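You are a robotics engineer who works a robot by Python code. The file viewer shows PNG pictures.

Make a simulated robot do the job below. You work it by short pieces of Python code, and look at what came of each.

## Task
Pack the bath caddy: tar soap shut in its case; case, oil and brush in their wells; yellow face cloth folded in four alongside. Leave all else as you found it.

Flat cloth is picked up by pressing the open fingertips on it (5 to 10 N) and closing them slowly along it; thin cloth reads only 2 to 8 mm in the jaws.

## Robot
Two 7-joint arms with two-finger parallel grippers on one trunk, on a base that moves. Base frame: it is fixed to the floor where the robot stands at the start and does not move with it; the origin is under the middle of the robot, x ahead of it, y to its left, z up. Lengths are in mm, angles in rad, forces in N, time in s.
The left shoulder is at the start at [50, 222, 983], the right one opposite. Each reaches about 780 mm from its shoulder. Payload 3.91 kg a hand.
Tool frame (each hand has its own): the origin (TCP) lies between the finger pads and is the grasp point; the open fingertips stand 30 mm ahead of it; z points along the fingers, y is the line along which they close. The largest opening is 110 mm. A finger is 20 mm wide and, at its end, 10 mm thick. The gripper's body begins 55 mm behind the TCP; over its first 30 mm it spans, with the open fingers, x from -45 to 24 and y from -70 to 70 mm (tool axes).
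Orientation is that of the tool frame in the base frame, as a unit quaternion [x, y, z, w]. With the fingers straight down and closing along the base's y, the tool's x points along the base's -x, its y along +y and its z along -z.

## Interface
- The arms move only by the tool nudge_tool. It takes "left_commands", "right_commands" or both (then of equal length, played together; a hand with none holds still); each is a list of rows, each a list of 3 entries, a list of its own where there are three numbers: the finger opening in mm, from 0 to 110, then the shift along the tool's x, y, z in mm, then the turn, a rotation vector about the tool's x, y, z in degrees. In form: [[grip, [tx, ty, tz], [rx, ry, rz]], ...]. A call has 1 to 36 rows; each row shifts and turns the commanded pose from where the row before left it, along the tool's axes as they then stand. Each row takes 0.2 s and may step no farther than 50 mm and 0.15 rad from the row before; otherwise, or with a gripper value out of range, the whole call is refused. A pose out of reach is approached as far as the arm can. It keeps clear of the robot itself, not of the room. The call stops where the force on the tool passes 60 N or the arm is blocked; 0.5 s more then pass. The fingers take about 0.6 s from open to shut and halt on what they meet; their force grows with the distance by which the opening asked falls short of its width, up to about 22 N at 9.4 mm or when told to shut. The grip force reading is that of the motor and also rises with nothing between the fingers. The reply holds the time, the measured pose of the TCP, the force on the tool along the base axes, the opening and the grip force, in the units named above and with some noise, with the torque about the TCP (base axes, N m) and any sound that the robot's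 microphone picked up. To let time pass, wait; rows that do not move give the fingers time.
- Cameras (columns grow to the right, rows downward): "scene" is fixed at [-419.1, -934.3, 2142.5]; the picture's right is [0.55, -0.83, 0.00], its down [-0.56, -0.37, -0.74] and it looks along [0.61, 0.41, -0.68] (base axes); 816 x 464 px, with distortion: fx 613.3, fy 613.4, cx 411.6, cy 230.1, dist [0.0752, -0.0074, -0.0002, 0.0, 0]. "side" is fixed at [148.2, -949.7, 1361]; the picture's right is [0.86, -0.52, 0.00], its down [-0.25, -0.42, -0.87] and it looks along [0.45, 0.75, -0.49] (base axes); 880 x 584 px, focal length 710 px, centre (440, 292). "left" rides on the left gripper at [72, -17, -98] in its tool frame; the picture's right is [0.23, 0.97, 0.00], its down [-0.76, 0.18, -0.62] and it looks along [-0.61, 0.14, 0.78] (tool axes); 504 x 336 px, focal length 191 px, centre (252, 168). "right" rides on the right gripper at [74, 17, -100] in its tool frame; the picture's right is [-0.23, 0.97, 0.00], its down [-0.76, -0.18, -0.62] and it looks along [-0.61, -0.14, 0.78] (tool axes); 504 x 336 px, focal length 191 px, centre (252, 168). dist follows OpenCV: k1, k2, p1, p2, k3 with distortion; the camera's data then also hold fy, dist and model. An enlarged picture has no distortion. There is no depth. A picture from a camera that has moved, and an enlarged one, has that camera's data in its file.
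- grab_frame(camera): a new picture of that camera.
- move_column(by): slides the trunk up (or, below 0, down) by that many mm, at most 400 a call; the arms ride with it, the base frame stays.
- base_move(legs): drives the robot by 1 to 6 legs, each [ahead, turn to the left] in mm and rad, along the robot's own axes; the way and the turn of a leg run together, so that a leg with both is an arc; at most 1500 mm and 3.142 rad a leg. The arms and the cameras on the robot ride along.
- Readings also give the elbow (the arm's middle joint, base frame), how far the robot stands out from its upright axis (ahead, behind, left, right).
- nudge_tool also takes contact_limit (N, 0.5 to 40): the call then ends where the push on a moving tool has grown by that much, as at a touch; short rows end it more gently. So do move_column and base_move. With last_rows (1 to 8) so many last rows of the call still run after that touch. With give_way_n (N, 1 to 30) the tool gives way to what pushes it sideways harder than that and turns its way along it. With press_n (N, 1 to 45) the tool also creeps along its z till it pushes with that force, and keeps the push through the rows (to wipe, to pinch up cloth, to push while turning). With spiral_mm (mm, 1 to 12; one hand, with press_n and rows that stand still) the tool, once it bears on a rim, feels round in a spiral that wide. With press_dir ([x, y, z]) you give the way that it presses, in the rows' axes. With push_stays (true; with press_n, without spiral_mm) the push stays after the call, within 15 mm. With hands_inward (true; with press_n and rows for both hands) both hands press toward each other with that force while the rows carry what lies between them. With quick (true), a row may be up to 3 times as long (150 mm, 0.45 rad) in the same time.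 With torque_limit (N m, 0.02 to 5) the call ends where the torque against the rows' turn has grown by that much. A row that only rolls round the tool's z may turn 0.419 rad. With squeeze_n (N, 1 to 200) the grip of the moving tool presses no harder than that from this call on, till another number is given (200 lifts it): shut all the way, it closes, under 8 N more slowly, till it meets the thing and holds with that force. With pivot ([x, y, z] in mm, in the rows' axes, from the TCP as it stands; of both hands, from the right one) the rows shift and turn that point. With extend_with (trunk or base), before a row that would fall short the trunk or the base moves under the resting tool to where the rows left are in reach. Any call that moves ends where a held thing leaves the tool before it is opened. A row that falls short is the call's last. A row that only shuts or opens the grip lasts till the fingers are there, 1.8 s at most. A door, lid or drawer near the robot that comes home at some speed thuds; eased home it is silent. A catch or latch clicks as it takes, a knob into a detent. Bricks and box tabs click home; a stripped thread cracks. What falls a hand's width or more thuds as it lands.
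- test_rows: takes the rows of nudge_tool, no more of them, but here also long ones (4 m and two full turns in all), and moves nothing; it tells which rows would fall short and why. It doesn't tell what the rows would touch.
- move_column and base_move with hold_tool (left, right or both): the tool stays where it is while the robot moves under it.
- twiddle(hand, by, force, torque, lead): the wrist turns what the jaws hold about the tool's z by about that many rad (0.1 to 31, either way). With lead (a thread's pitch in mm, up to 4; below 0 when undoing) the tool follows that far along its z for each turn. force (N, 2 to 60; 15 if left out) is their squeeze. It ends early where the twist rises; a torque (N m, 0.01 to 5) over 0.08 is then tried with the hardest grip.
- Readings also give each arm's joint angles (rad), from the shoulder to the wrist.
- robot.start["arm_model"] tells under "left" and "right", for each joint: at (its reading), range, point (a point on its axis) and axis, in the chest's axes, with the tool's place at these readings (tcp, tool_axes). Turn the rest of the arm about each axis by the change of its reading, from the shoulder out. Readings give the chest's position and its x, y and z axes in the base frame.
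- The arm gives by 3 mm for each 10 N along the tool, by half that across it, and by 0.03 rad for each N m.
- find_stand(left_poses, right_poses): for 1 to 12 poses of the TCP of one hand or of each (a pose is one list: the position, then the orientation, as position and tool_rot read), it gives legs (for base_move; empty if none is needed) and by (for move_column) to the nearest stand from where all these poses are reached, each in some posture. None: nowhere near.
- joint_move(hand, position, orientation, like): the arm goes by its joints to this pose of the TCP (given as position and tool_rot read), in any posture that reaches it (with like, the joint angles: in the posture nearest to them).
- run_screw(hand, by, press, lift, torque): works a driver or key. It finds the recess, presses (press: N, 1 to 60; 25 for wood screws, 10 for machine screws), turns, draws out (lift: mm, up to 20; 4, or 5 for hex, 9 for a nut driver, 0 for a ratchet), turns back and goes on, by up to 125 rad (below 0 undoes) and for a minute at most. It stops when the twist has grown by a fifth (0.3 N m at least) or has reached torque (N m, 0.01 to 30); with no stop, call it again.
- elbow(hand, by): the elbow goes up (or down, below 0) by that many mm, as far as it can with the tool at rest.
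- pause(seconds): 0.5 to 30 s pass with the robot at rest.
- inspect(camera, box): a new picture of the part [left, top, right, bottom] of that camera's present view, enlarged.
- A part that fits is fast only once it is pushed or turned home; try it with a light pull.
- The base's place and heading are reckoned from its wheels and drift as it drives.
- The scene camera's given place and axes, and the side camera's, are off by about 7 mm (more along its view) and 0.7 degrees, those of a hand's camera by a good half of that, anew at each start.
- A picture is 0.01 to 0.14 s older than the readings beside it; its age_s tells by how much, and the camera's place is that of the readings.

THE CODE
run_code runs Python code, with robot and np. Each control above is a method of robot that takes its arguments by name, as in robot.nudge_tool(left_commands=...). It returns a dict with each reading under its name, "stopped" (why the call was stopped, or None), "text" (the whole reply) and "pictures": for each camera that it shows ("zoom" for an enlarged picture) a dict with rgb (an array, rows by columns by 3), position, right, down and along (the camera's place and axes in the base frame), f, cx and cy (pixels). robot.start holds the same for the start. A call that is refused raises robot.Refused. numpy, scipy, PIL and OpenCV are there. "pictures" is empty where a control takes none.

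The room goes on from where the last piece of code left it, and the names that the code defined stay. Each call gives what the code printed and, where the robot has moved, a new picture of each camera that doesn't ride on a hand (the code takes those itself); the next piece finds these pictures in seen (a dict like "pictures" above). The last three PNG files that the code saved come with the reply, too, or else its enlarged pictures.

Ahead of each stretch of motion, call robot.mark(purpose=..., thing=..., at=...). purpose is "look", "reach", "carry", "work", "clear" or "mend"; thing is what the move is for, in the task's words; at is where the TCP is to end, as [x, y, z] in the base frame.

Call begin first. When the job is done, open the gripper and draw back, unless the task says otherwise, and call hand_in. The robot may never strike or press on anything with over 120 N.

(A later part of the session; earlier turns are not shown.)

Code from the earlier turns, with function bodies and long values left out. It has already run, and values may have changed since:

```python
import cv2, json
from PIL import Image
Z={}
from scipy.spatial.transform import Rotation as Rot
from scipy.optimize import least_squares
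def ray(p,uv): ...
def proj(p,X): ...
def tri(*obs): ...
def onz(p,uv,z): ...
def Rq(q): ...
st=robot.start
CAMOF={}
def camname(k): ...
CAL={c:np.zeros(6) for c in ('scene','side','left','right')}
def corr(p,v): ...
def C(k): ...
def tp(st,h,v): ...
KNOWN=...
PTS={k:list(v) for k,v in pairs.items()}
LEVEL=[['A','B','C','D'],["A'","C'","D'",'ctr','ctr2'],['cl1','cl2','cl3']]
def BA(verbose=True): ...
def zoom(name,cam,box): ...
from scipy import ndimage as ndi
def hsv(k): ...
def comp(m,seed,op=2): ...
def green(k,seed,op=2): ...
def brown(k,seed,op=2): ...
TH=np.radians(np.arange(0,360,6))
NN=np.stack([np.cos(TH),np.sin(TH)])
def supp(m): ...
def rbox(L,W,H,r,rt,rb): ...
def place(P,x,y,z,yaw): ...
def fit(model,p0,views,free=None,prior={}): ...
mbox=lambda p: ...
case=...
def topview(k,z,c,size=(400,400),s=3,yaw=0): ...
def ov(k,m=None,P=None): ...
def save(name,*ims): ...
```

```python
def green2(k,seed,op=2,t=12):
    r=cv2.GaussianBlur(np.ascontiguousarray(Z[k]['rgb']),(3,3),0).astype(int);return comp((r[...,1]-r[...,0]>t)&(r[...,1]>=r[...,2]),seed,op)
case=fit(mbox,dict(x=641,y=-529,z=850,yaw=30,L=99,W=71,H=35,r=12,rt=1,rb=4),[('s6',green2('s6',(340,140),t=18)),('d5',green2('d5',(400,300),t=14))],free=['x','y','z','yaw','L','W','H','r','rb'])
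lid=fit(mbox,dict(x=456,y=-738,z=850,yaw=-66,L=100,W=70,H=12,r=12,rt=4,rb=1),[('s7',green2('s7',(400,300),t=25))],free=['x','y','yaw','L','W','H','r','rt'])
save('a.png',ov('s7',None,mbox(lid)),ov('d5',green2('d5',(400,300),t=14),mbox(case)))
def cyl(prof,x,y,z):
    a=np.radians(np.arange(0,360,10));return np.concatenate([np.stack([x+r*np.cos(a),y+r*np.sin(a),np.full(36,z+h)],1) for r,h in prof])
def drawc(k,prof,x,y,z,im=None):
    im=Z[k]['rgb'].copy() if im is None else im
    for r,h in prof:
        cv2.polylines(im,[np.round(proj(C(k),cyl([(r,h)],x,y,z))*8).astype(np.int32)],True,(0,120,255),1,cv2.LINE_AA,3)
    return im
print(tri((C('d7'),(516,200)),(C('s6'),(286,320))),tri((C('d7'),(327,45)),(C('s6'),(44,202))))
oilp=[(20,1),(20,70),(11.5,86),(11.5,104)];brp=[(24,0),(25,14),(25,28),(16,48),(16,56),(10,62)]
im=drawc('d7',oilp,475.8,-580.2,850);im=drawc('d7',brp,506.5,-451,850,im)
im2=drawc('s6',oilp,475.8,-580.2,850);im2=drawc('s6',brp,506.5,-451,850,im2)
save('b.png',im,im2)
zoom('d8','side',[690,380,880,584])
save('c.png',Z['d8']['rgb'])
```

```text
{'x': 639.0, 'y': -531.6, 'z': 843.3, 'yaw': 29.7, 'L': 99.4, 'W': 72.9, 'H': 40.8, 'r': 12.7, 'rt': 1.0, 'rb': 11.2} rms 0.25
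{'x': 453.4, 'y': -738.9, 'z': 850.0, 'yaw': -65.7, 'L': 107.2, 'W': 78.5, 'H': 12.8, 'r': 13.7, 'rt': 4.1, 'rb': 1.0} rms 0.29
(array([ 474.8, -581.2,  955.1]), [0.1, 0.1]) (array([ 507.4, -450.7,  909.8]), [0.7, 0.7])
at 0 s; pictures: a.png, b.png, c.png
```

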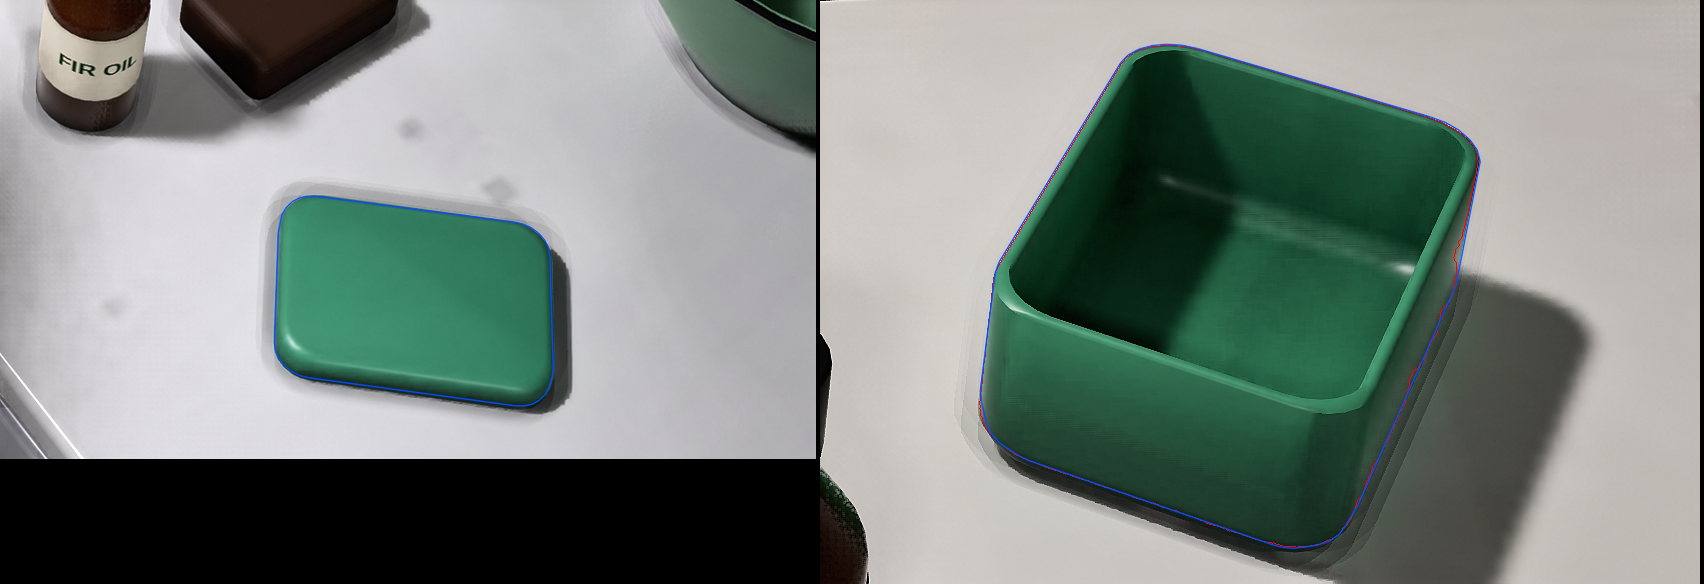

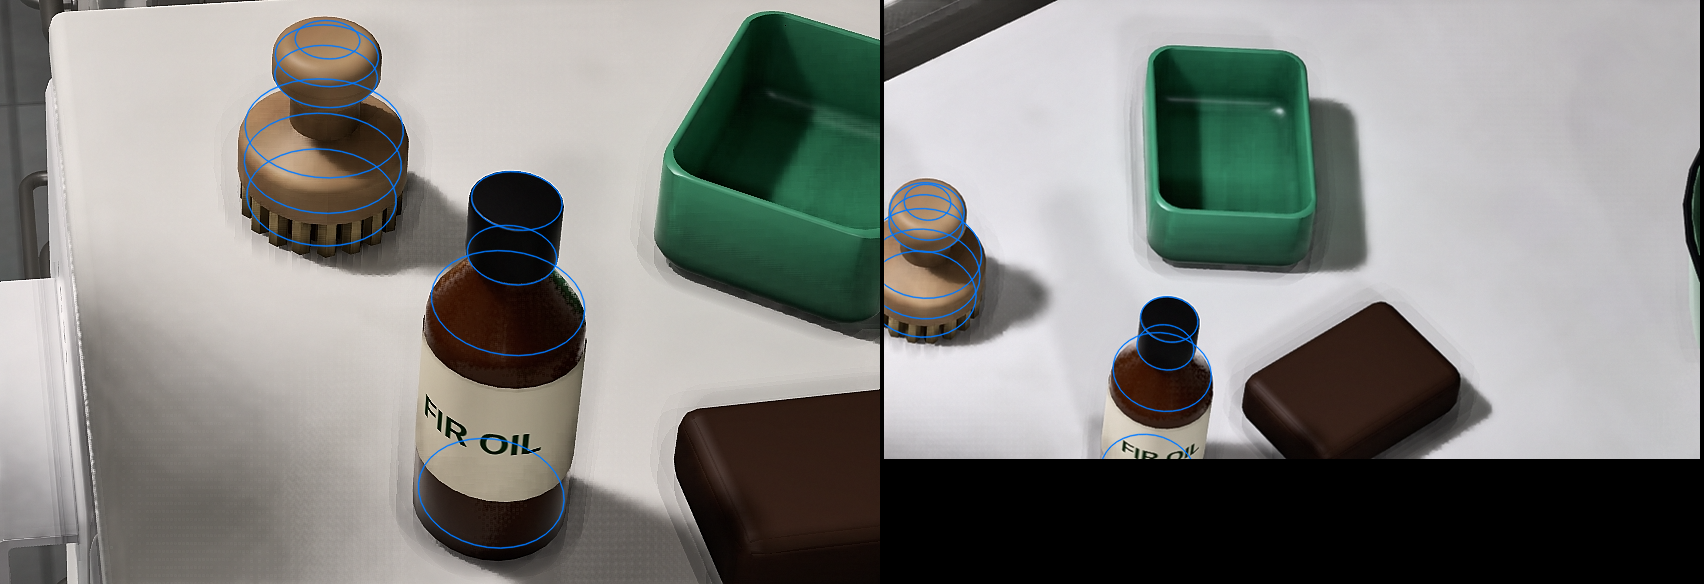

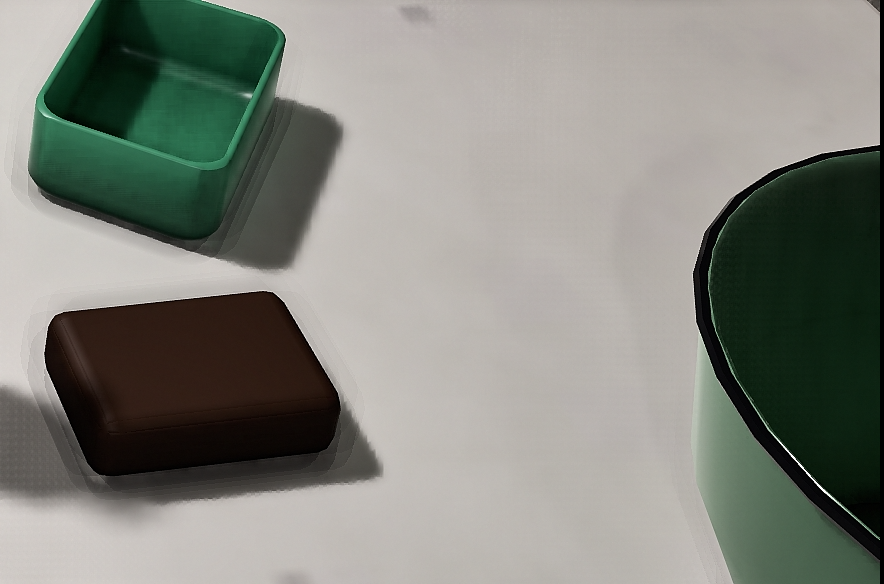

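```python
zoom('s9','scene',[130,320,520,464]);zoom('d9','side',[0,380,300,584])
a25=np.radians(-25);RU=Rot.from_euler('z',a25).as_matrix()
def toR(P): return np.array(P,float)@RU
def fromR(P): return np.array(P,float)@RU.T
Z['s0']=robot.start['pictures']['scene'];Z['d0']=robot.start['pictures']['side']
print('knee',tri((C('d0'),(145,524)),(C('s0'),(290,448))))
print('washer corner',toR(onz(C('s1'),(89,158),845)),'counter back',toR(onz(C('s0'),(556,228),858)))
for uv in((487,67),(592,138),(750,242)):
    print('cab',[toR(onz(C('s0'),uv,z)) for z in(1350,1400,1450,1500)])
print('purple cap',toR(tri((C('s0'),(522,136)),(C('d0'),(796,90)))[0]),'front',toR(onz(C('s2'),(570,225),858)),toR(onz(C('s2'),(524,170),858)),toR(onz(C('s2'),(640,258),858)))
print('spray',toR(onz(C('s3'),(660,148),858)),'wash',toR(onz(C('s3'),(540,56),858)),'sponge',toR(onz(C('s2'),(408,62),858)),toR(onz(C('s2'),(468,111),858)))
print('bowl',toR(tri((C('s1'),(592,165)),(C('d8'),(696,275)))[0]))
for k,uv in(('door',(370,180)),): pass
print(robot.find_stand(right_poses=[list(fromR([947,80,960]))+list((Rot.from_euler('z',a25)*Rot.from_quat([0,1,0,0])).as_quat())])['text'])
```

```text
knee (array([ 131. , -210.4,  640.9]), [34.2, 34.2])
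washer corner [569.3 -84.5 845. ] counter back [1159.8  -52.1  858. ]
cab [array([1001.5,  163.3, 1350. ]), array([ 939.4,   88.2, 1400. ]), array([ 877.3,   13.1, 1450. ]), array([ 815.2,  -62.1, 1500. ])]
cab [array([ 998.5, -235.1, 1350. ]), array([ 936.6, -284.9, 1400. ]), array([ 874.7, -334.8, 1450. ]), array([ 812.8, -384.7, 1500. ])]
cab [array([ 996.7, -639.4, 1350. ]), array([ 934.9, -663.6, 1400. ]), array([ 873.1, -687.8, 1450. ]), array([ 811.3, -712.1, 1500. ])]
purple cap [1095.1   87.6 1141.5] front [1044.9   69.6  858. ] [1055.8  146.6  858. ] [1068.1    7.2  858. ]
spray [1061.2  441.9  858. ] wash [1047.1  631.2  858. ] sponge [1059.4  322.6  858. ] [1063.2  236.9  858. ]
bowl [ 896.2 -391.   939.9]
legs: [[0.0, 0.244], [309.2, 0.0], [0.0, 0.279]]
by: 100.0
at 0 s; pictures: scene, side, 020_zoom.png, 021_zoom.png
```

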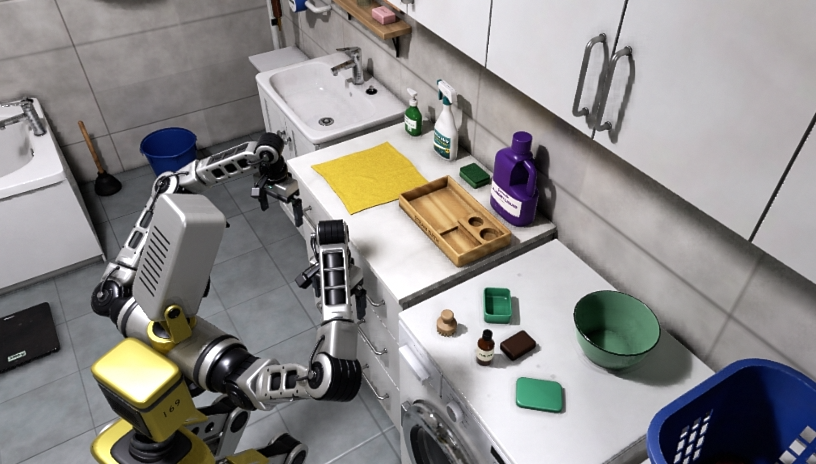

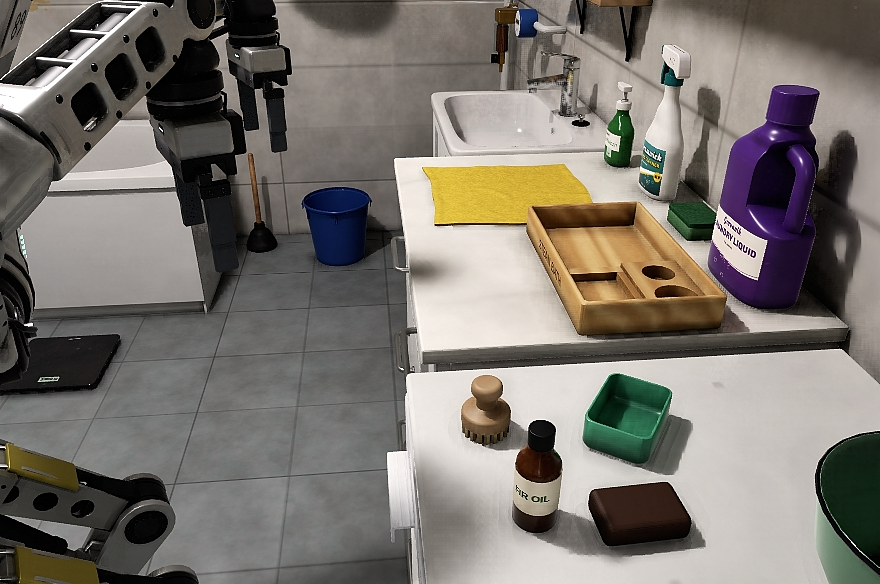

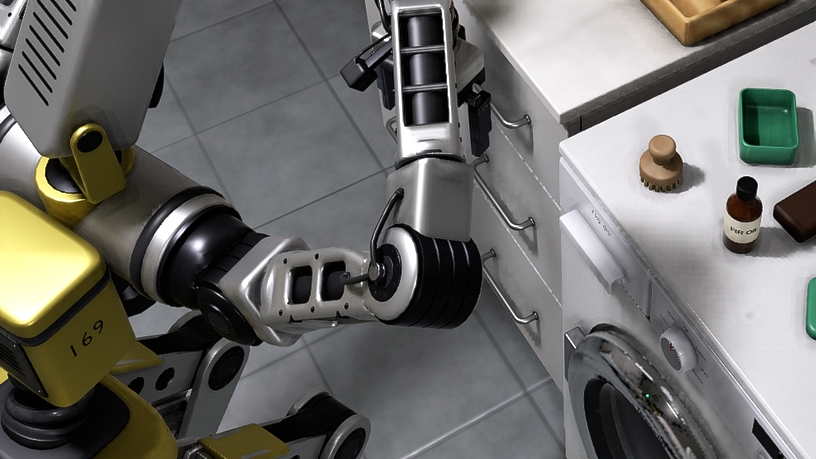

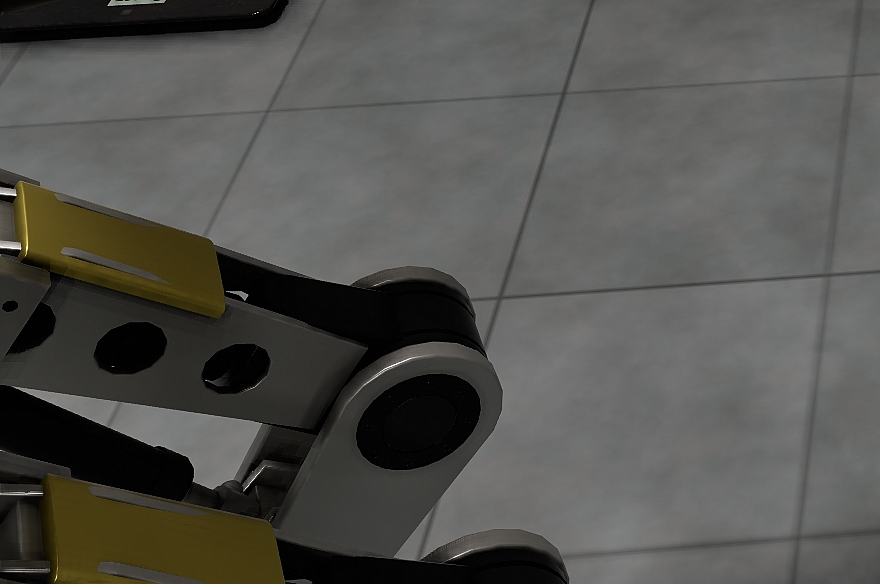

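```python
print('left knee',tri((C('s9'),(228,367)),(C('d9'),(420,421))))
print('door',[toR(onz(C('s9'),(600,400),z)) for z in (500,550,600)])
print('drawer',toR(tri((C('s1'),(90,258)),(C('d0'),(388,453)))[0]))
print('handle',toR(tri((C('s0'),(366,298)),(C('right0'),(618/2,318/2)))[0]), toR(tri((C('s5'),(570,300)),(C('left0'),(305/2,184/2)))[0]))
AM=robot.start['arm_model']
def fk(h,q,full=False):
    m=AM[h];R=np.eye(3);t=np.zeros(3);pts=[];axs=[]
    for i in range(7):
        p=np.array(m['point'][i]);a=np.array(m['axis'][i]);a=a/np.linalg.norm(a)
        pts.append(R@p+t);axs.append(R@a)
        Ri=Rot.from_rotvec(a*(q[i]-m['at'][i])).as_matrix()
        t=R@(p-Ri@p)+t;R=R@Ri
    P=R@np.array(m['tcp'])+t;T=R@np.array(m['tool_axes']).T
    return (P,T,np.array(pts),np.array(axs)) if full else (P,T)
for h in AM:
    P,T,pts,_=fk(h,st[h+'_joint angles'],True);print(h,P+st['chest position'],np.linalg.norm(pts[3]-pts[1]),np.linalg.norm(pts[5]-pts[3]),np.linalg.norm(P-pts[5]))
print(fk('right',[0,0,0,0,0,0,0],True))
print(fk('left',[0,0,0,0,0,0,0],True))
```

```text
left knee (array([162.3,  67.2, 404.5]), [0.5, 0.5])
door [array([ 529.4, -250.4,  500. ]), array([ 513.9, -273.9,  550. ]), array([ 498.4, -297.4,  600. ])]
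drawer [ 540.9 -132.3  765.9]
handle [514.6  -1.1 866. ] [581.5  70.1 728. ]
left [ 442.5   31.4 1086.9] 298.28354114165705 288.70575039574607 190.0
right [ 277.7 -294.3 1092.9] 298.3334711029777 288.72895519191474 190.00002631578778
(array([  50.1, -222.2, -775.7]), array([[-1., -0.,  0.],
       [-0.,  1.,  0.],
       [-0.,  0., -1.]]), array([[  50. , -157.8,    0. ],
       [  50. , -222.2,    0. ],
       [  50. , -222.2,  -89.3],
       [  70. , -222.2, -297.7],
       [  50. , -222.2, -389.9],
       [  50. , -222.2, -585.7],
       [  50. , -222.2, -640.7]]), array([[ 0., -1.,  0.],
       [-1.,  0., -0.],
       [ 0.,  0., -1.],
       [ 0., -1., -0.],
       [ 0.,  0., -1.],
       [ 0., -1., -0.],
       [ 0.,  0., -1.]]))
(array([  50.1,  222.3, -775.6]), array([[-1., -0., -0.],
       [-0.,  1.,  0.],
       [ 0.,  0., -1.]]), array([[  50. ,  157.8,    0. ],
       [  50. ,  222.2,    0. ],
       [  50. ,  222.3,  -89.3],
       [  70. ,  222.3, -297.6],
       [  50.1,  222.3, -389.8],
       [  50.1,  222.2, -585.6],
       [  50.1,  222.2, -640.6]]), array([[ 0., -1.,  0.],
       [ 1.,  0.,  0.],
       [-0., -0.,  1.],
       [ 0., -1., -0.],
       [-0., -0.,  1.],
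       [ 0., -1., -0.],
       [ 0., -0.,  1.]]))
at 0 s; pictures: none, as the robot has not moved
```

```python
zoom('r1','right',[200,0,400,120])
for uv in ((295,5),(305,2),(252,0),(400,0),(504,0)):
    print(uv,[onz(C('right0'),uv,z) for z in (0,100,400)])
from scipy.optimize import minimize
def Rtool(psi,tilt=0,roll=0):
    # psi: base yaw (deg); tilt: fingers lean toward heading psi; 
    return (Rot.from_euler('z',psi,degrees=True)*Rot.from_euler('y',-tilt,degrees=True)*Rot.from_euler('x',roll,degrees=True)*Rot.from_quat([0,1,0,0])).as_matrix()
def ik(h,P,T,chest,head,q0,w=0.02):
    Rh=Rot.from_euler('z',head,degrees=True).as_matrix();p=Rh.T@(np.array(P)-chest);t=Rh.T@T;rg=np.array(AM[h]['range'])
    def res(q):
        a,b=fk(h,q);return np.r_[(a-p)/100,Rot.from_matrix(t.T@b).as_rotvec()*3,w*(q-q0)]
    s=least_squares(res,np.clip(q0,rg[:,0]+.03,rg[:,1]-.03),bounds=(rg[:,0]+.02,rg[:,1]-.02));return s.x,np.linalg.norm(s.fun[:6])*100
chest=fromR([310,140,1110]);q=np.array(st['right_joint angles'])
for n,P,psi,tilt in(('soap',[771,-342,887],-23,0),('soapup',[771,-342,980],0,0),('case',[804,-212,916],30,0),('lidup',[726,-476,980],-40,0),('lid',[726,-476,877],-66,0),('case',[804,-212,950],30,0),('well',[854,44,990],65,0),('well',[854,44,925],65,0),('mid',[750,-150,1050],10,10),('oil',[676,-326,930],-45,25),('oilw',[947,80,1020],-20,25),('oilw',[947,80,950],-20,25),('brush',[650,-194,915],-35,25),('bw',[947,13,935],-20,25)):
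    q,e=ik('right',fromR(P),Rtool(psi,tilt),chest,-25,q);print(n,np.round(q,2).tolist(),round(e,1))
```

```text
(295, 5) [array([216. , -78.7,   0. ]), array([215.2, -95.5, 100. ]), array([ 212.9, -145.7,  400. ])]
(305, 2) [array([216.1, -31.8,   0. ]), array([215.3, -52.5, 100. ]), array([ 213. , -114.5,  400. ])]
(252, 0) [array([ 151.2, -273.7,    0. ]), array([ 155.9, -274.1,  100. ]), array([ 169.8, -275.4,  400. ])]
(400, 0) [array([311.8, 401.4,   0. ]), array([303. , 344.5, 100. ]), array([276.7, 173.8, 400. ])]
(504, 0) [array([424. , 872.7,   0. ]), array([405.8, 776.4, 100. ]), array([351.3, 487.4, 400. ])]
soap [-1.13, 1.98, 0.84, 1.41, -1.38, 1.28, -2.98] 18.0
soapup [-1.13, 1.9, 1.19, 1.67, -1.56, 1.59, -2.98] 93.2
case [-0.91, 2.33, 0.56, 1.91, -1.57, 0.98, -2.98] 115.1
lidup [-1.13, 1.78, 1.21, 1.19, -1.56, 1.64, -2.98] 40.2
lid [-1.13, 1.95, 0.64, 0.95, -1.12, 1.26, -2.81] 0.1
case [-1.0, 2.22, 0.85, 1.91, -1.57, 1.24, -2.98] 122.3
well [-1.13, 2.55, 1.18, 2.01, -1.64, 1.19, -2.98] 175.7
well [-1.13, 2.55, 0.98, 2.03, -1.77, 0.98, -2.98] 167.4
mid [-1.13, 2.04, 1.45, 1.84, -1.34, 1.61, -2.98] 10.6
oil [-1.13, 1.36, 1.17, 2.11, -1.92, 1.3, -2.42] 0.0
oilw [-1.13, 2.55, 1.2, 1.58, -1.56, 1.01, -2.24] 105.7
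oilw [-1.13, 2.55, 1.04, 1.64, -1.6, 0.85, -2.17] 116.2
brush [-1.13, 1.51, 1.04, 2.46, -2.04, 1.31, -2.07] 0.0
bw [-1.13, 2.55, 0.95, 1.56, -1.55, 0.82, -2.27] 79.0
at 0 s; pictures: 024_zoom.png
```

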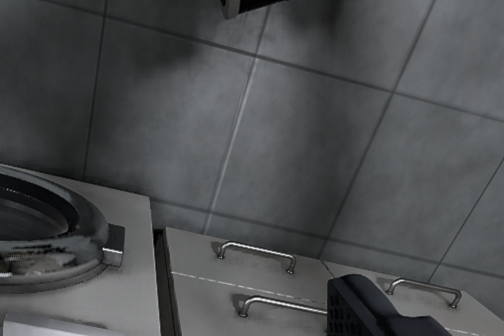

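```python
def margin(h,q):
    rg=np.array(AM[h]['range']);return float(np.min(np.minimum(q-rg[:,0],rg[:,1]-q)))
def show(h,seq,chest,head,q,qn=None):
    out=[]
    for n,P,T in seq:
        q0=q if qn is None else .6*q+.4*np.r_[qn[:6],q[6]]
        q,e=ik(h,fromR(P),T,chest,head,q0);el=fk(h,q,True)[2][3];el=toR(Rot.from_euler('z',head,degrees=True).apply(el)+chest)
        print(n,np.round(q,2).tolist(),'err',round(e,1),'m',round(margin(h,q),2),'elbow',el);out.append(q)
    return out
seq=[(n,P,Rtool(psi,t)) for n,P,psi,t in(('soapup',[771,-342,980],-23,0),('soap',[771,-342,887],-23,0),('case',[804,-212,916],30,0),('lidup',[726,-476,980],-40,0),('lid',[726,-476,877],-66,0),('case',[804,-212,950],30,0),('well',[854,44,990],65,0),('well',[854,44,925],65,0),('mid',[750,-150,1050],10,10),('oil',[676,-326,930],-55,25),('oilw',[947,80,1020],-15,25),('oilw',[947,80,950],-15,25),('brush',[650,-194,915],-45,25),('bw',[947,13,935],-20,25))]
chest=fromR([310,140,1110])
for q0 in ([1.2,.9,-.9,1.3,-1.,1.3,-2.],[1.2,.9,-.9,1.3,2.1,-1.3,1.],[1.2,.9,1.,1.3,-1.,1.3,-2.]):
    print(q0);show('right',seq,chest,-25,np.array(q0),np.array(q0))
```

```text
[1.2, 0.9, -0.9, 1.3, -1.0, 1.3, -2.0]
soapup [1.7, 1.22, -1.54, 1.38, -1.57, 1.72, -2.98] err 16.5 m 0.02 elbow [ 480.4 -354.7 1125.8]
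soap [1.57, 1.23, -1.68, 1.39, -1.57, 1.46, -2.98] err 15.0 m 0.02 elbow [ 479.5 -355.5 1108.1]
case [2.21, 0.83, -2.55, 1.9, -1.58, 1.01, -2.98] err 115.1 m 0.02 elbow [ 537.2 -295.  1221. ]
lidup [1.97, 1.36, -1.89, 1.19, -1.57, 1.65, -2.98] err 40.2 m 0.02 elbow [ 436.8 -369.3 1136.1]
lid [1.5, 1.28, -1.65, 0.95, -1.5, 1.45, -2.77] err 0.0 m 0.24 elbow [ 462.9 -362.1 1101.7]
case [2.14, 0.93, -2.29, 1.91, -1.57, 1.24, -2.98] err 122.3 m 0.02 elbow [ 527.7 -311.2 1201.7]
well [2.01, 0.38, -2.01, 1.85, -1.57, 1.2, -2.98] err 165.0 m 0.02 elbow [ 619.2 -176.9 1223.3]
well [2.18, 0.17, -2.51, 1.86, -1.57, 0.64, -2.98] err 147.4 m 0.02 elbow [ 611.9 -121.1 1265. ]
mid [1.43, 1.03, -0.95, 1.81, -1.55, 1.9, -2.98] err 3.5 m 0.02 elbow [ 527.4 -328.8 1098.1]
oil [1.18, 1.74, -1.25, 2.13, -1.92, 1.23, -2.14] err 0.0 m 0.39 elbow [ 334.3 -378.9 1127.3]
oilw [1.65, 0.19, -1.4, 0.98, -1.86, 1.41, -2.53] err 0.1 m 0.47 elbow [ 654.7 -120.5 1136. ]
oilw [1.54, 0.22, -1.46, 1.03, -1.91, 1.29, -2.48] err 0.0 m 0.52 elbow [ 654.7 -127.8 1102.9]
brush [1.27, 1.57, -1.37, 2.47, -2.08, 1.38, -1.83] err 0.0 m 0.05 elbow [ 381.  -379.8 1107.5]
bw [1.49, 0.38, -1.44, 1.14, -1.95, 1.29, -2.45] err 0.1 m 0.55 elbow [ 642.8 -175.3 1090.5]
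[1.2, 0.9, -0.9, 1.3, 2.1, -1.3, 1.0]
soapup [1.43, 1.18, -1.16, 1.3, 1.44, -1.83, 0.06] err 0.0 m 0.18 elbow [ 491.1 -350.  1099.3]
soap [1.23, 1.19, -1.2, 1.32, 1.44, -1.59, 0.07] err 0.0 m 0.42 elbow [ 482.4 -351.9 1074.3]
case [1.34, 0.98, -1.25, 1.46, 1.43, -1.69, -0.51] err 0.0 m 0.32 elbow [ 537.7 -319.3 1075.2]
lidup [1.47, 1.26, -1.15, 0.94, 1.35, -1.81, -0.09] err 0.0 m 0.2 elbow [ 469.2 -359.8 1106.9]
lid [1.21, 1.27, -1.19, 0.95, 1.47, -1.54, 0.38] err 0.0 m 0.47 elbow [ 461.3 -361.1 1079.2]
case [1.41, 0.98, -1.24, 1.46, 1.46, -1.76, -0.51] err 0.0 m 0.25 elbow [ 540.7 -318.6 1087.9]
well [1.59, 0.3, -1.35, 1.14, 1.49, -1.79, -0.74] err 0.0 m 0.22 elbow [ 650.  -151.5 1120.1]
well [1.5, 0.32, -1.42, 1.17, 1.46, -1.66, -0.73] err 0.0 m 0.35 elbow [ 648.2 -157.2 1091.4]
mid [1.57, 1.07, -1.15, 1.81, 1.65, -1.81, 0.14] err 0.0 m 0.19 elbow [ 518.3 -334.9 1118.9]
oil [1.27, 1.73, -1.33, 2.13, 1.22, -1.24, 1.0] err 0.0 m 0.39 elbow [ 334.  -379.1 1123. ]
oilw [1.65, 0.2, -1.41, 0.98, 1.29, -1.4, 0.61] err 0.1 m 0.6 elbow [ 654.5 -120.9 1138. ]
oilw [1.54, 0.22, -1.46, 1.03, 1.23, -1.29, 0.66] err 0.0 m 0.62 elbow [ 654.7 -127.9 1103.3]
brush [1.27, 1.57, -1.37, 2.47, 1.07, -1.38, 1.31] err 0.0 m 0.05 elbow [ 380.9 -379.8 1107.6]
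bw [1.49, 0.38, -1.43, 1.14, 1.18, -1.3, 0.69] err 0.1 m 0.71 elbow [ 642.8 -175.2 1090. ]
[1.2, 0.9, 1.0, 1.3, -1.0, 1.3, -2.0]
soapup [1.67, 1.22, -1.51, 1.38, -1.58, 1.72, -2.98] err 16.5 m 0.02 elbow [ 480.7 -354.7 1123.7]
soap [1.56, 1.23, -1.67, 1.39, -1.58, 1.46, -2.98] err 15.0 m 0.02 elbow [ 479.4 -355.6 1107. ]
case [2.21, 0.83, -2.55, 1.9, -1.58, 1.01, -2.98] err 115.1 m 0.02 elbow [ 537.2 -295.  1221. ]
lidup [1.97, 1.36, -1.88, 1.19, -1.57, 1.65, -2.98] err 40.2 m 0.02 elbow [ 436.8 -369.3 1135.6]
lid [1.18, 1.27, -1.15, 0.95, -1.69, 1.54, -2.77] err 0.0 m 0.23 elbow [ 461.4 -360.9 1077.5]
case [2.14, 0.93, -2.29, 1.91, -1.57, 1.24, -2.98] err 122.3 m 0.02 elbow [ 527.8 -311.4 1201.4]
well [2.01, 0.38, -2.01, 1.85, -1.57, 1.2, -2.98] err 165.0 m 0.02 elbow [ 619.3 -176.9 1223.2]
well [2.18, 0.17, -2.51, 1.86, -1.57, 0.64, -2.98] err 147.4 m 0.02 elbow [ 612.  -121.2 1264.9]
mid [1.41, 1.02, -0.93, 1.81, -1.56, 1.91, -2.98] err 3.4 m 0.02 elbow [ 528.6 -327.9 1095.3]
oil [0.87, 1.76, -0.98, 2.13, -1.89, 1.17, -2.12] err 0.1 m 0.39 elbow [ 336.  -377.5 1144.9]
oilw [1.5, 0.15, -1.09, 0.98, -2.14, 1.55, -2.6] err 0.1 m 0.41 elbow [ 657.  -108.2 1099.5]
oilw [1.31, 0.14, -0.98, 1.03, -2.32, 1.51, -2.61] err 0.0 m 0.39 elbow [ 649.9 -106.5 1044.1]
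brush [0.67, 1.57, -0.77, 2.47, -2.08, 1.38, -1.84] err 0.1 m 0.05 elbow [ 380.9 -379.8 1106.6]
bw [1.27, 0.31, -1.01, 1.14, -2.28, 1.49, -2.57] err 0.1 m 0.43 elbow [ 639.2 -156.3 1035.4]
at 0 s; pictures: none, as the robot has not moved
```

```python
LAST=dict(robot.start)
def upd(r,show=True):
    global LAST
    for k,v in r.items():
        if k not in('pictures',): LAST[k]=v
    if show:
        print('stopped:',r.get('stopped'),'| t',r.get('clock'))
        for h in('left','right'):
            if h+'_position' in r: print(' ',h,np.array(r[h+'_position']),'room',toR(r[h+'_position']),'F',r.get(h+'_contact_force'),'gap',r.get(h+'_finger_gap'),r.get(h+'_finger_force'),'q',np.round(r.get(h+'_joint angles',[]),2).tolist())
    return r
robot.mark(purpose='reach',thing='tar soap',at=[554,-636,1000])
r=upd(robot.move_column(by=130,hold_tool='both'));print(r['text'])
```

```text
stopped: None | t 2.6
  left [ 442.2   32.6 1089. ] room [ 387.   216.4 1089. ] F [0.2, 0.8, 0.1] gap 110.0 0.2 q [1.95, 0.29, -1.54, 1.44, -1.22, 1.75, -1.95]
  right [ 277.6 -293.3 1093.2] room [ 375.5 -148.5 1093.2] F [0.7, 0.2, 0.0] gap 110.0 0.0 q [-0.05, 1.97, 0.58, 2.23, -0.94, 1.7, -2.31]
clock: 2.6
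left_position: [442.2, 32.6, 1089.0]
left_tool_rot: [0.0, 1.0, 0.0, -0.001]
left_contact_force: [0.2, 0.8, 0.1]
left_wrist_torque: [0.01, -0.03, 0.0]
left_finger_gap: 110.0
left_finger_force: 0.2
left_joint angles: [1.951, 0.286, -1.539, 1.438, -1.223, 1.751, -1.953]
left_elbow: [318.1, 289.7, 1222.2]
right_position: [277.6, -293.3, 1093.2]
right_tool_rot: [0.002, 1.0, -0.001, 0.0]
right_contact_force: [0.7, 0.2, 0.0]
right_wrist_torque: [-0.01, 0.0, 0.01]
right_finger_gap: 110.0
right_finger_force: 0.0
right_joint angles: [-0.052, 1.969, 0.576, 2.231, -0.937, 1.695, -2.311]
right_elbow: [73.5, -495.2, 1234.3]
trunk travel left (down, up): [-355.0, 127.0]
robot x, y, heading: [3.0, 0.5, -0.004]
stands out: [488.0, 293.0, 347.0, 565.0]
chest position: [-0.4, -1.4, 1112.7]
chest axes: [[1.0, 0.0, 0.0], [0.0, 1.0, 0.0], [0.0, 0.0, 1.0]]
at 3 s; pictures: scene, side
```

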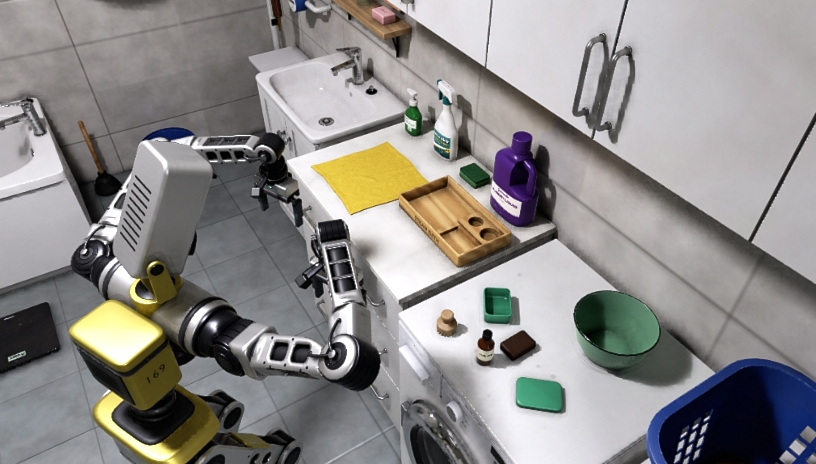

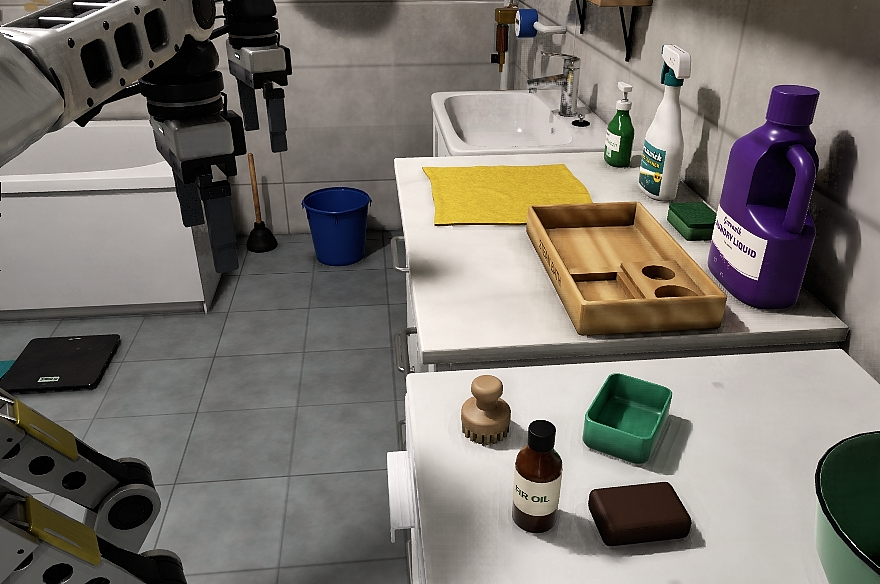

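```python
r=upd(robot.base_move(legs=[[150,0],[172,-0.432]]));print(r['text'])
```

```text
stopped: stopped in leg 2: the robot was blocked (the scanner: something stands in the base's way); the commanded pose is now the measured one | t 9.4
  left [ 717.8 -145.2 1088.4] room [ 711.9  171.8 1088.4] F [0.2, 0.4, -0.3] gap 110.0 0.0 q [1.95, 0.29, -1.54, 1.44, -1.22, 1.75, -1.95]
  right [ 450.8 -394.5 1094.2] room [ 575.3 -167.  1094.2] F [0.3, 0.5, 0.2] gap 110.0 0.1 q [-0.05, 1.97, 0.58, 2.23, -0.94, 1.7, -2.31]
clock: 9.4
left_position: [717.8, -145.2, 1088.4]
left_tool_rot: [0.172, 0.985, 0.0, -0.001]
left_contact_force: [0.2, 0.4, -0.3]
left_wrist_torque: [-0.02, 0.0, 0.0]
left_finger_gap: 110.0
left_finger_force: 0.0
left_joint angles: [1.951, 0.286, -1.539, 1.438, -1.223, 1.752, -1.951]
left_elbow: [690.1, 135.9, 1219.5]
right_position: [450.8, -394.5, 1094.2]
right_tool_rot: [0.174, 0.985, 0.0, 0.0]
right_contact_force: [0.3, 0.5, 0.2]
right_wrist_torque: [-0.01, -0.04, 0.01]
right_finger_gap: 110.0
right_finger_force: 0.1
right_joint angles: [-0.051, 1.97, 0.578, 2.229, -0.935, 1.696, -2.311]
right_elbow: [192.1, -514.3, 1235.9]
trunk travel left (down, up): [-353.0, 129.0]
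robot x, y, heading: [289.8, -23.4, -0.348]
stands out: [487.0, 293.0, 347.0, 564.0]
chest position: [289.5, -25.4, 1111.8]
chest axes: [[0.9403, -0.3402, 0.0], [0.3402, 0.9403, 0.0], [0.0, 0.0, 1.0]]
stops so far: 1
stopped in leg 2: the robot was blocked (the scanner: something stands in the base's way); the commanded pose is now the measured one
at 9 s; pictures: scene, side
```

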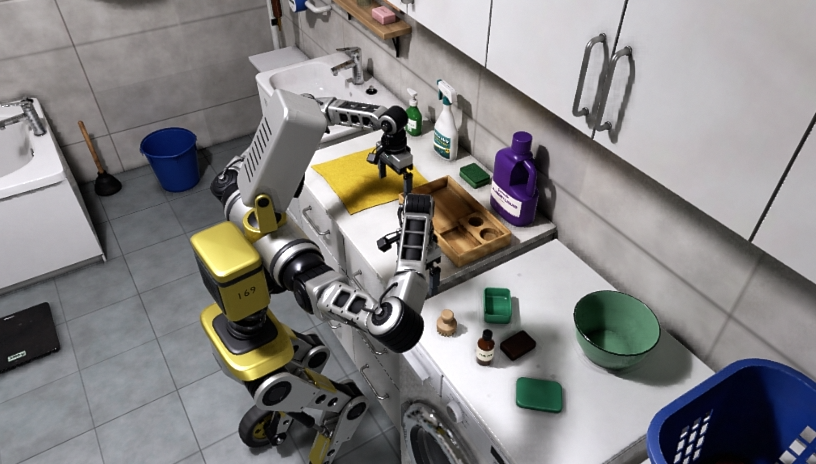

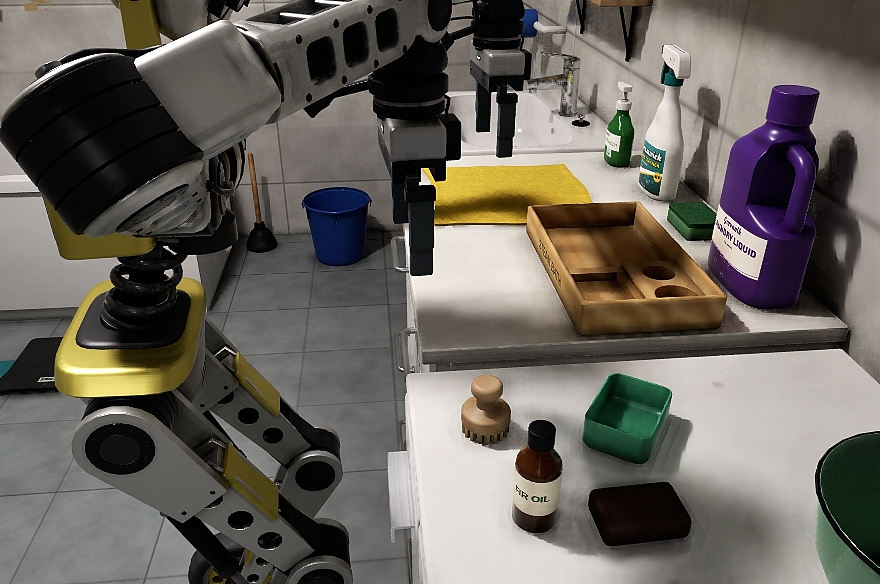

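```python
st1=dict(LAST)
zoom('d10','side',[370,70,560,290]);zoom('s10','scene',[350,135,486,211]);zoom('s11','scene',[370,230,506,306])
for h in ('left','right'):
    for y in (-65,55):
        P=tp(st1,h,[0,y,30]);print(h,y,[ (k,proj(C(k),P)) for k in ('d10','s10','s11')])
```

```text
left -65 [('d10', array([546.3, 229.5])), ('s10', array([349.4, 377.8])), ('s11', array([ 229.6, -191.8]))]
left 55 [('d10', array([488.7, 162.7])), ('s10', array([200.3, 252.1])), ('s11', array([  80.4, -317.5]))]
right -65 [('d10', array([330.6, 540.1])), ('s10', array([506.9, 949.9])), ('s11', array([387.1, 380.7]))]
right 55 [('d10', array([280. , 402.6])), ('s10', array([324.6, 774.3])), ('s11', array([204.8, 205. ]))]
at 9 s; pictures: 029_zoom.png, 030_zoom.png, 031_zoom.png
```

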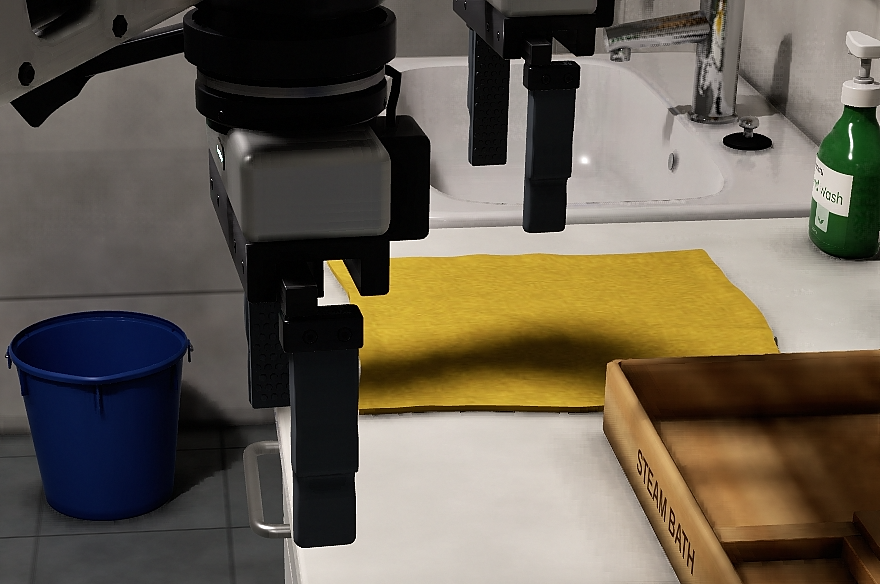

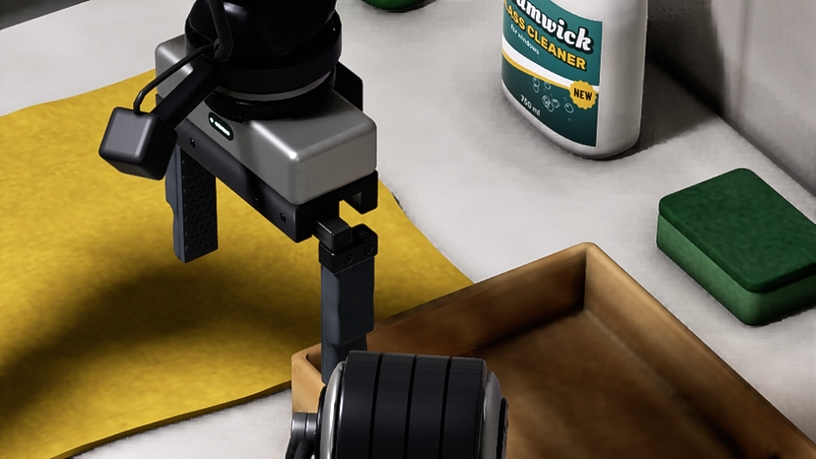

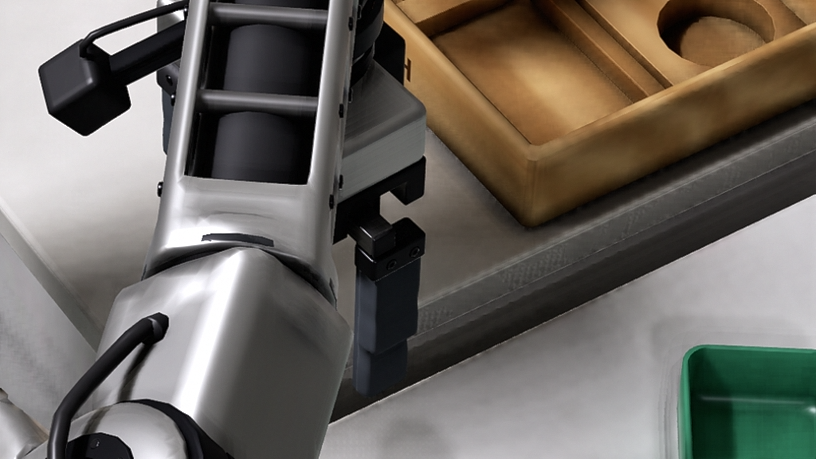

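```python
zoom('l1','left',[60,80,330,260]);zoom('r2','right',[60,60,330,240])
```

```text
at 9 s; pictures: 032_zoom.png, 033_zoom.png
```

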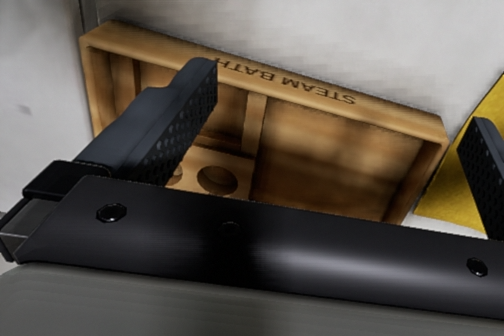

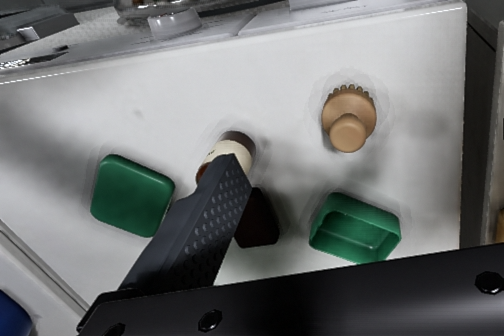

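```python
ODO={0:np.zeros(3),1:np.zeros(3)};OC={0:np.zeros(3),1:np.array([290,-24,0.])};STAND={'l1':1,'r2':1};CUR=1
def o2w(P,s=None,o=None):
    s=CUR if s is None else s;o=ODO[s] if o is None else o
    return Rot.from_euler('z',o[2],degrees=True).apply(np.array(P,float)-OC[s])+OC[s]+[o[0],o[1],0]
def w2o(P,s=None):
    s=CUR if s is None else s;o=ODO[s]
    return Rot.from_euler('z',-o[2],degrees=True).apply(np.array(P,float)-OC[s]-[o[0],o[1],0])+OC[s]
def camw(k,cal,odo):
    c=corr(Z[k],cal[camname(k)])
    if camname(k) in('left','right'):
        s=STAND.get(k,0);o=odo[s];Rz=Rot.from_euler('z',o[2],degrees=True).as_matrix()
        c['position']=o2w(c['position'],s,o)
        for a in('right','down','along'): c[a]=Rz@c[a]
    return c
def C(k): return camw(k,CAL,ODO)
def zoom(name,cam,box):
    Z[name]=robot.inspect(camera=cam,box=[float(b) for b in box])['pictures']['zoom'];CAMOF[name]=cam;STAND[name]=CUR
    return Z[name]
KNOWN=[k if len(k)==4 else k+(0,) for k in KNOWN]
KNOWN+=[('d10',(545,231.5),tp(st1,'left',[0,-65,30]),1),('d10',(488,164.5),tp(st1,'left',[0,55,30]),1),('d10',(326,545.5),tp(st1,'right',[0,-65,30]),1),('s10',(201,256),tp(st1,'left',[0,55,30]),1),('s11',(386,388),tp(st1,'right',[0,-65,30]),1)]
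PTS['knob']=[('d7',(327,45)),('s6',(44,202)),('r2',(347,134))]
PTS['cap']=[('d7',(516,200)),('s6',(286,320))]
PTS['lid']=[('s7',(416,293)),('r2',(131,196))]
PTS['w1']=[('s8',(456,161)),('d2',(532,301)),('l1',(217,179))]
PTS['D']=[p for p in PTS['D'] if p[0]!='left0']+[('l1',(80,41))];PTS['A'].append(('l1',(447,141)))
PTS['ctr2']=[('s5',(678,277)),('d0',(422,351))]
PTS['cl1']=[p for p in PTS['cl1'] if p[0]!='right0']
PTS['wc']=[('s1',(90,156)),('d7',(52,14)),('r2',(464,4))]
PTS.pop('case');PTS.pop('soap')
def BA(verbose=True):
    names=list(PTS);cams=list(CAL);ss=[s for s in ODO if s];n0=24+3*len(ss)
    X0=np.array([tri(*[(C(k),uv) for k,uv in PTS[n]])[0] for n in names])
    def res(x,show=False):
        cal={c:x[6*i:6*i+6] for i,c in enumerate(cams)};odo={s:x[24+3*i:27+3*i] for i,s in enumerate(ss)};odo[0]=np.zeros(3)
        X=dict(zip(names,x[n0:].reshape(-1,3)));r=[];cc={}
        def g(k):
            if k not in cc: cc[k]=camw(k,cal,odo)
            return cc[k]
        for c in cams:
            s=np.array([4,4,7,.45,.45,.45]) if c in('scene','side') else np.array([2.5,2.5,3.5,.25,.25,.25])
            r+=list(cal[c]/s)
        for s in ss: r+=list(odo[s]/[15,15,2])
        for k,uv,P,s in KNOWN:
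            P=o2w(P,s,odo[s]);e=proj(g(k),P)-uv;d=np.linalg.norm(P-g(k)['position'])/Z[k]['f'];r+=list(e*d/np.hypot(.7,d))
            if show: print('known',k,e*d)
        for n in names:
            for k,uv in PTS[n]:
                e=proj(g(k),X[n])-uv;d=np.linalg.norm(X[n]-g(k)['position'])/Z[k]['f'];r+=list(e*d/np.hypot(1.0,1.5*d))
                if show and np.linalg.norm(e*d)>1.5: print(n,k,e*d)
        for L in LEVEL:
            z=np.array([X[n][2] for n in L]);r+=list((z-z.mean())/1.5)
        return np.array(r)
    s=least_squares(res,np.r_[np.concatenate([CAL[c] for c in cams]),np.concatenate([ODO[s] for s in ss]),X0.ravel()],loss='soft_l1',f_scale=1.5,max_nfev=25)
    for i,c in enumerate(cams): CAL[c]=s.x[6*i:6*i+6]
    for i,c in enumerate(ss): ODO[c]=s.x[24+3*i:27+3*i]
    X=dict(zip(names,s.x[n0:].reshape(-1,3)))
    if verbose:
        res(s.x,True)
        for c in cams: print(c,np.round(CAL[c],2).tolist())
        print({s:np.round(o,2).tolist() for s,o in ODO.items()})
        for n in names: print(n,X[n],toR(X[n]))
    return X
X=BA()
FL=np.diag([-1.,-1,1])
chest=np.array(LAST['chest position']);head=np.degrees(LAST['robot x, y, heading'][2])
seq=[(n,P,Rtool(psi,t)@FL) for n,P,psi,t in(('soapup',[771,-342,1010],-23,0),('soap',[771,-342,887],-23,0),('case',[804,-212,916],30,0),('lidup',[726,-476,980],-40,0),('lid',[726,-476,877],-66,0),('case',[804,-212,950],30,0),('well',[854,44,990],65,0),('well',[854,44,925],65,0),('mid',[750,-150,1050],10,10),('oil',[676,-326,930],-50,30),('oilw',[947,80,1020],-15,30),('oilw',[947,80,950],-15,30),('brush',[650,-194,915],-45,30),('bw',[947,13,935],-20,30))]
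qn=np.array([1.3,.9,-1.2,1.3,-1.7,1.6,0]);QS=show('right',seq,chest,head,qn,qn)
q0=np.array(LAST['right_joint angles'])
for s in np.linspace(0,1,9):
    P,T,pts,_=fk('right',q0+(QS[0]-q0)*s,True);Rh=Rot.from_euler('z',head,degrees=True);print(toR(Rh.apply(P)+chest),T[:,2],toR(Rh.apply(pts[3])+chest))
```

```text
known d4 [-0.5 -0.5]
known d4 [-0.2 -0.1]
known d4 [0.1 0. ]
known d4 [0.4 0. ]
known s4 [ 0.6 -0.1]
known s4 [-0.7  0.2]
known s5 [ 0.7 -0.2]
known d10 [0.  0.2]
known d10 [-0.2  0.1]
known d10 [-0.1 -0.1]
known s10 [-0.2 -0.1]
known s11 [ 0.4 -0.1]
A s2 [0.3 1.6]
D l1 [-0.  -1.9]
D' left0 [-0.3  1.8]
w1 l1 [-0.1  3.8]
lid r2 [0.3 1.5]
wc s1 [-1.3 -1.9]
wc r2 [-1.5 -1.2]
scene [5.96, -2.69, 7.01, 0.29, 0.38, 0.14]
side [3.67, 0.93, -1.9, 0.14, -0.43, -0.2]
left [2.0, 1.18, -8.28, -0.14, 0.04, 0.0]
right [-2.71, 1.78, 0.24, -0.13, -0.09, -0.26]
{0: [0.0, 0.0, 0.0], 1: [-2.75, -2.15, -0.03]}
A [845.6 -73.  909.1] [797.2 291.2 909.1]
B [1019.8 -151.7  908.6] [988.4 293.5 908.6]
C [ 881.3 -451.6  908.8] [989.6 -36.8 908.8]
D [ 710.6 -368.7  908.2] [799.9 -33.9 908.2]
D' [ 709.8 -370.4  860.3] [799.8 -35.7 860.3]
C' [ 885.4 -451.5  859.8] [993.3 -35.  859.8]
A' [848.2 -69.8 860.4] [798.2 295.2 860.4]
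w1 [ 888.1 -329.4  886.4] [944.1  76.8 886.4]
cl1 [852.3 302.4 864.8] [644.7 634.3 864.8]
cl2 [1125.1  167.1  864.7] [949.1 627.  864.7]
cl3 [723.2  30.6 864.9] [642.6 333.4 864.9]
ctr [836.2 397.5 859.9] [589.8 713.7 859.9]
cap [ 474.4 -581.8  956.1] [ 675.8 -326.8  956.1]
knob [ 506.9 -451.   910.1] [ 650.  -194.5  910.1]
ctr2 [ 512.6 -296.6  860. ] [589.9 -52.2 860. ]
lid [ 457.3 -738.9  853.3] [ 726.7 -476.4  853.3]
wc [ 482.4 -315.6  847.1] [570.6 -82.2 847.1]
soapup [1.48, 1.17, -1.13, 1.29, -1.71, 1.9, 0.15] err 0.0 m 0.1 elbow [ 498.8 -371.7 1108.5]
soap [1.23, 1.21, -1.21, 1.33, -1.7, 1.58, 0.16] err 0.0 m 0.43 elbow [ 484.6 -377.6 1077.1]
case [1.35, 0.96, -1.25, 1.42, -1.72, 1.68, -0.45] err 0.0 m 0.32 elbow [ 544.3 -334.5 1076.6]
lidup [1.43, 1.33, -1.15, 1.04, -1.75, 1.8, 0.03] err 0.0 m 0.21 elbow [ 456.6 -393.2 1107.8]
lid [1.19, 1.34, -1.22, 1.05, -1.63, 1.51, 0.5] err 0.0 m 0.5 elbow [ 449.7 -394.8 1086.2]
case [1.42, 0.96, -1.25, 1.41, -1.69, 1.75, -0.45] err 0.0 m 0.26 elbow [ 547.  -333.9 1090.9]
well [1.58, 0.23, -1.31, 0.94, -1.72, 1.79, -0.79] err 0.0 m 0.22 elbow [ 639.8 -140.4 1120.8]
well [1.47, 0.25, -1.34, 0.97, -1.77, 1.69, -0.78] err 0.0 m 0.32 elbow [ 638.4 -145.8 1086.1]
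mid [1.54, 1.03, -1.1, 1.76, -1.54, 1.83, 0.21] err 0.0 m 0.17 elbow [ 532.2 -347.9 1115.1]
oil [1.35, 1.76, -1.44, 2.21, -2.05, 1.2, 1.08] err 0.0 m 0.31 elbow [ 333.5 -415.6 1122.3]
oilw [1.63, 0.18, -1.4, 0.88, -1.94, 1.32, 0.63] err 0.1 m 0.58 elbow [ 640.  -124.2 1133.9]
oilw [1.5, 0.2, -1.4, 0.92, -2.04, 1.23, 0.67] err 0.0 m 0.6 elbow [ 640.1 -129.9 1094.4]
brush [1.27, 1.49, -1.42, 2.49, -2.22, 1.45, 1.49] err 0.0 m 0.02 elbow [ 411.5 -407.7 1101.8]
bw [1.46, 0.37, -1.41, 1.07, -2.06, 1.23, 0.73] err 0.1 m 0.77 elbow [ 632.6 -182.  1085. ]
[ 574.9 -168.2 1094.7] [ 0.  0. -1.] [ 389.3 -384.5 1236.5]
[ 602.9 -212.2 1101.1] [ 0.1  0.1 -1. ] [ 372.6 -398.4 1208. ]
[ 625.7 -254.9 1095.9] [ 0.1  0.1 -1. ] [ 366.7 -407.8 1176.6]
[ 646.8 -290.5 1080.2] [ 0.2  0.2 -1. ] [ 371.8 -412.5 1146.1]
[ 669.  -315.5 1057.8] [ 0.2  0.2 -1. ] [ 387.  -412.5 1120. ]
[ 693.4 -329.8 1034.3] [ 0.1  0.2 -1. ] [ 410.4 -407.9 1101.3]
[ 719.6 -335.8 1015.3] [ 0.1  0.2 -1. ] [ 439.  -399.2 1092.5]
[ 746.  -338.2 1005.8] [ 0.   0.1 -1. ] [ 469.7 -386.9 1094.8]
[ 771. -342. 1010.] [ 0.  0. -1.] [ 498.8 -371.7 1108.5]
at 9 s; pictures: none, as the robot has not moved
```

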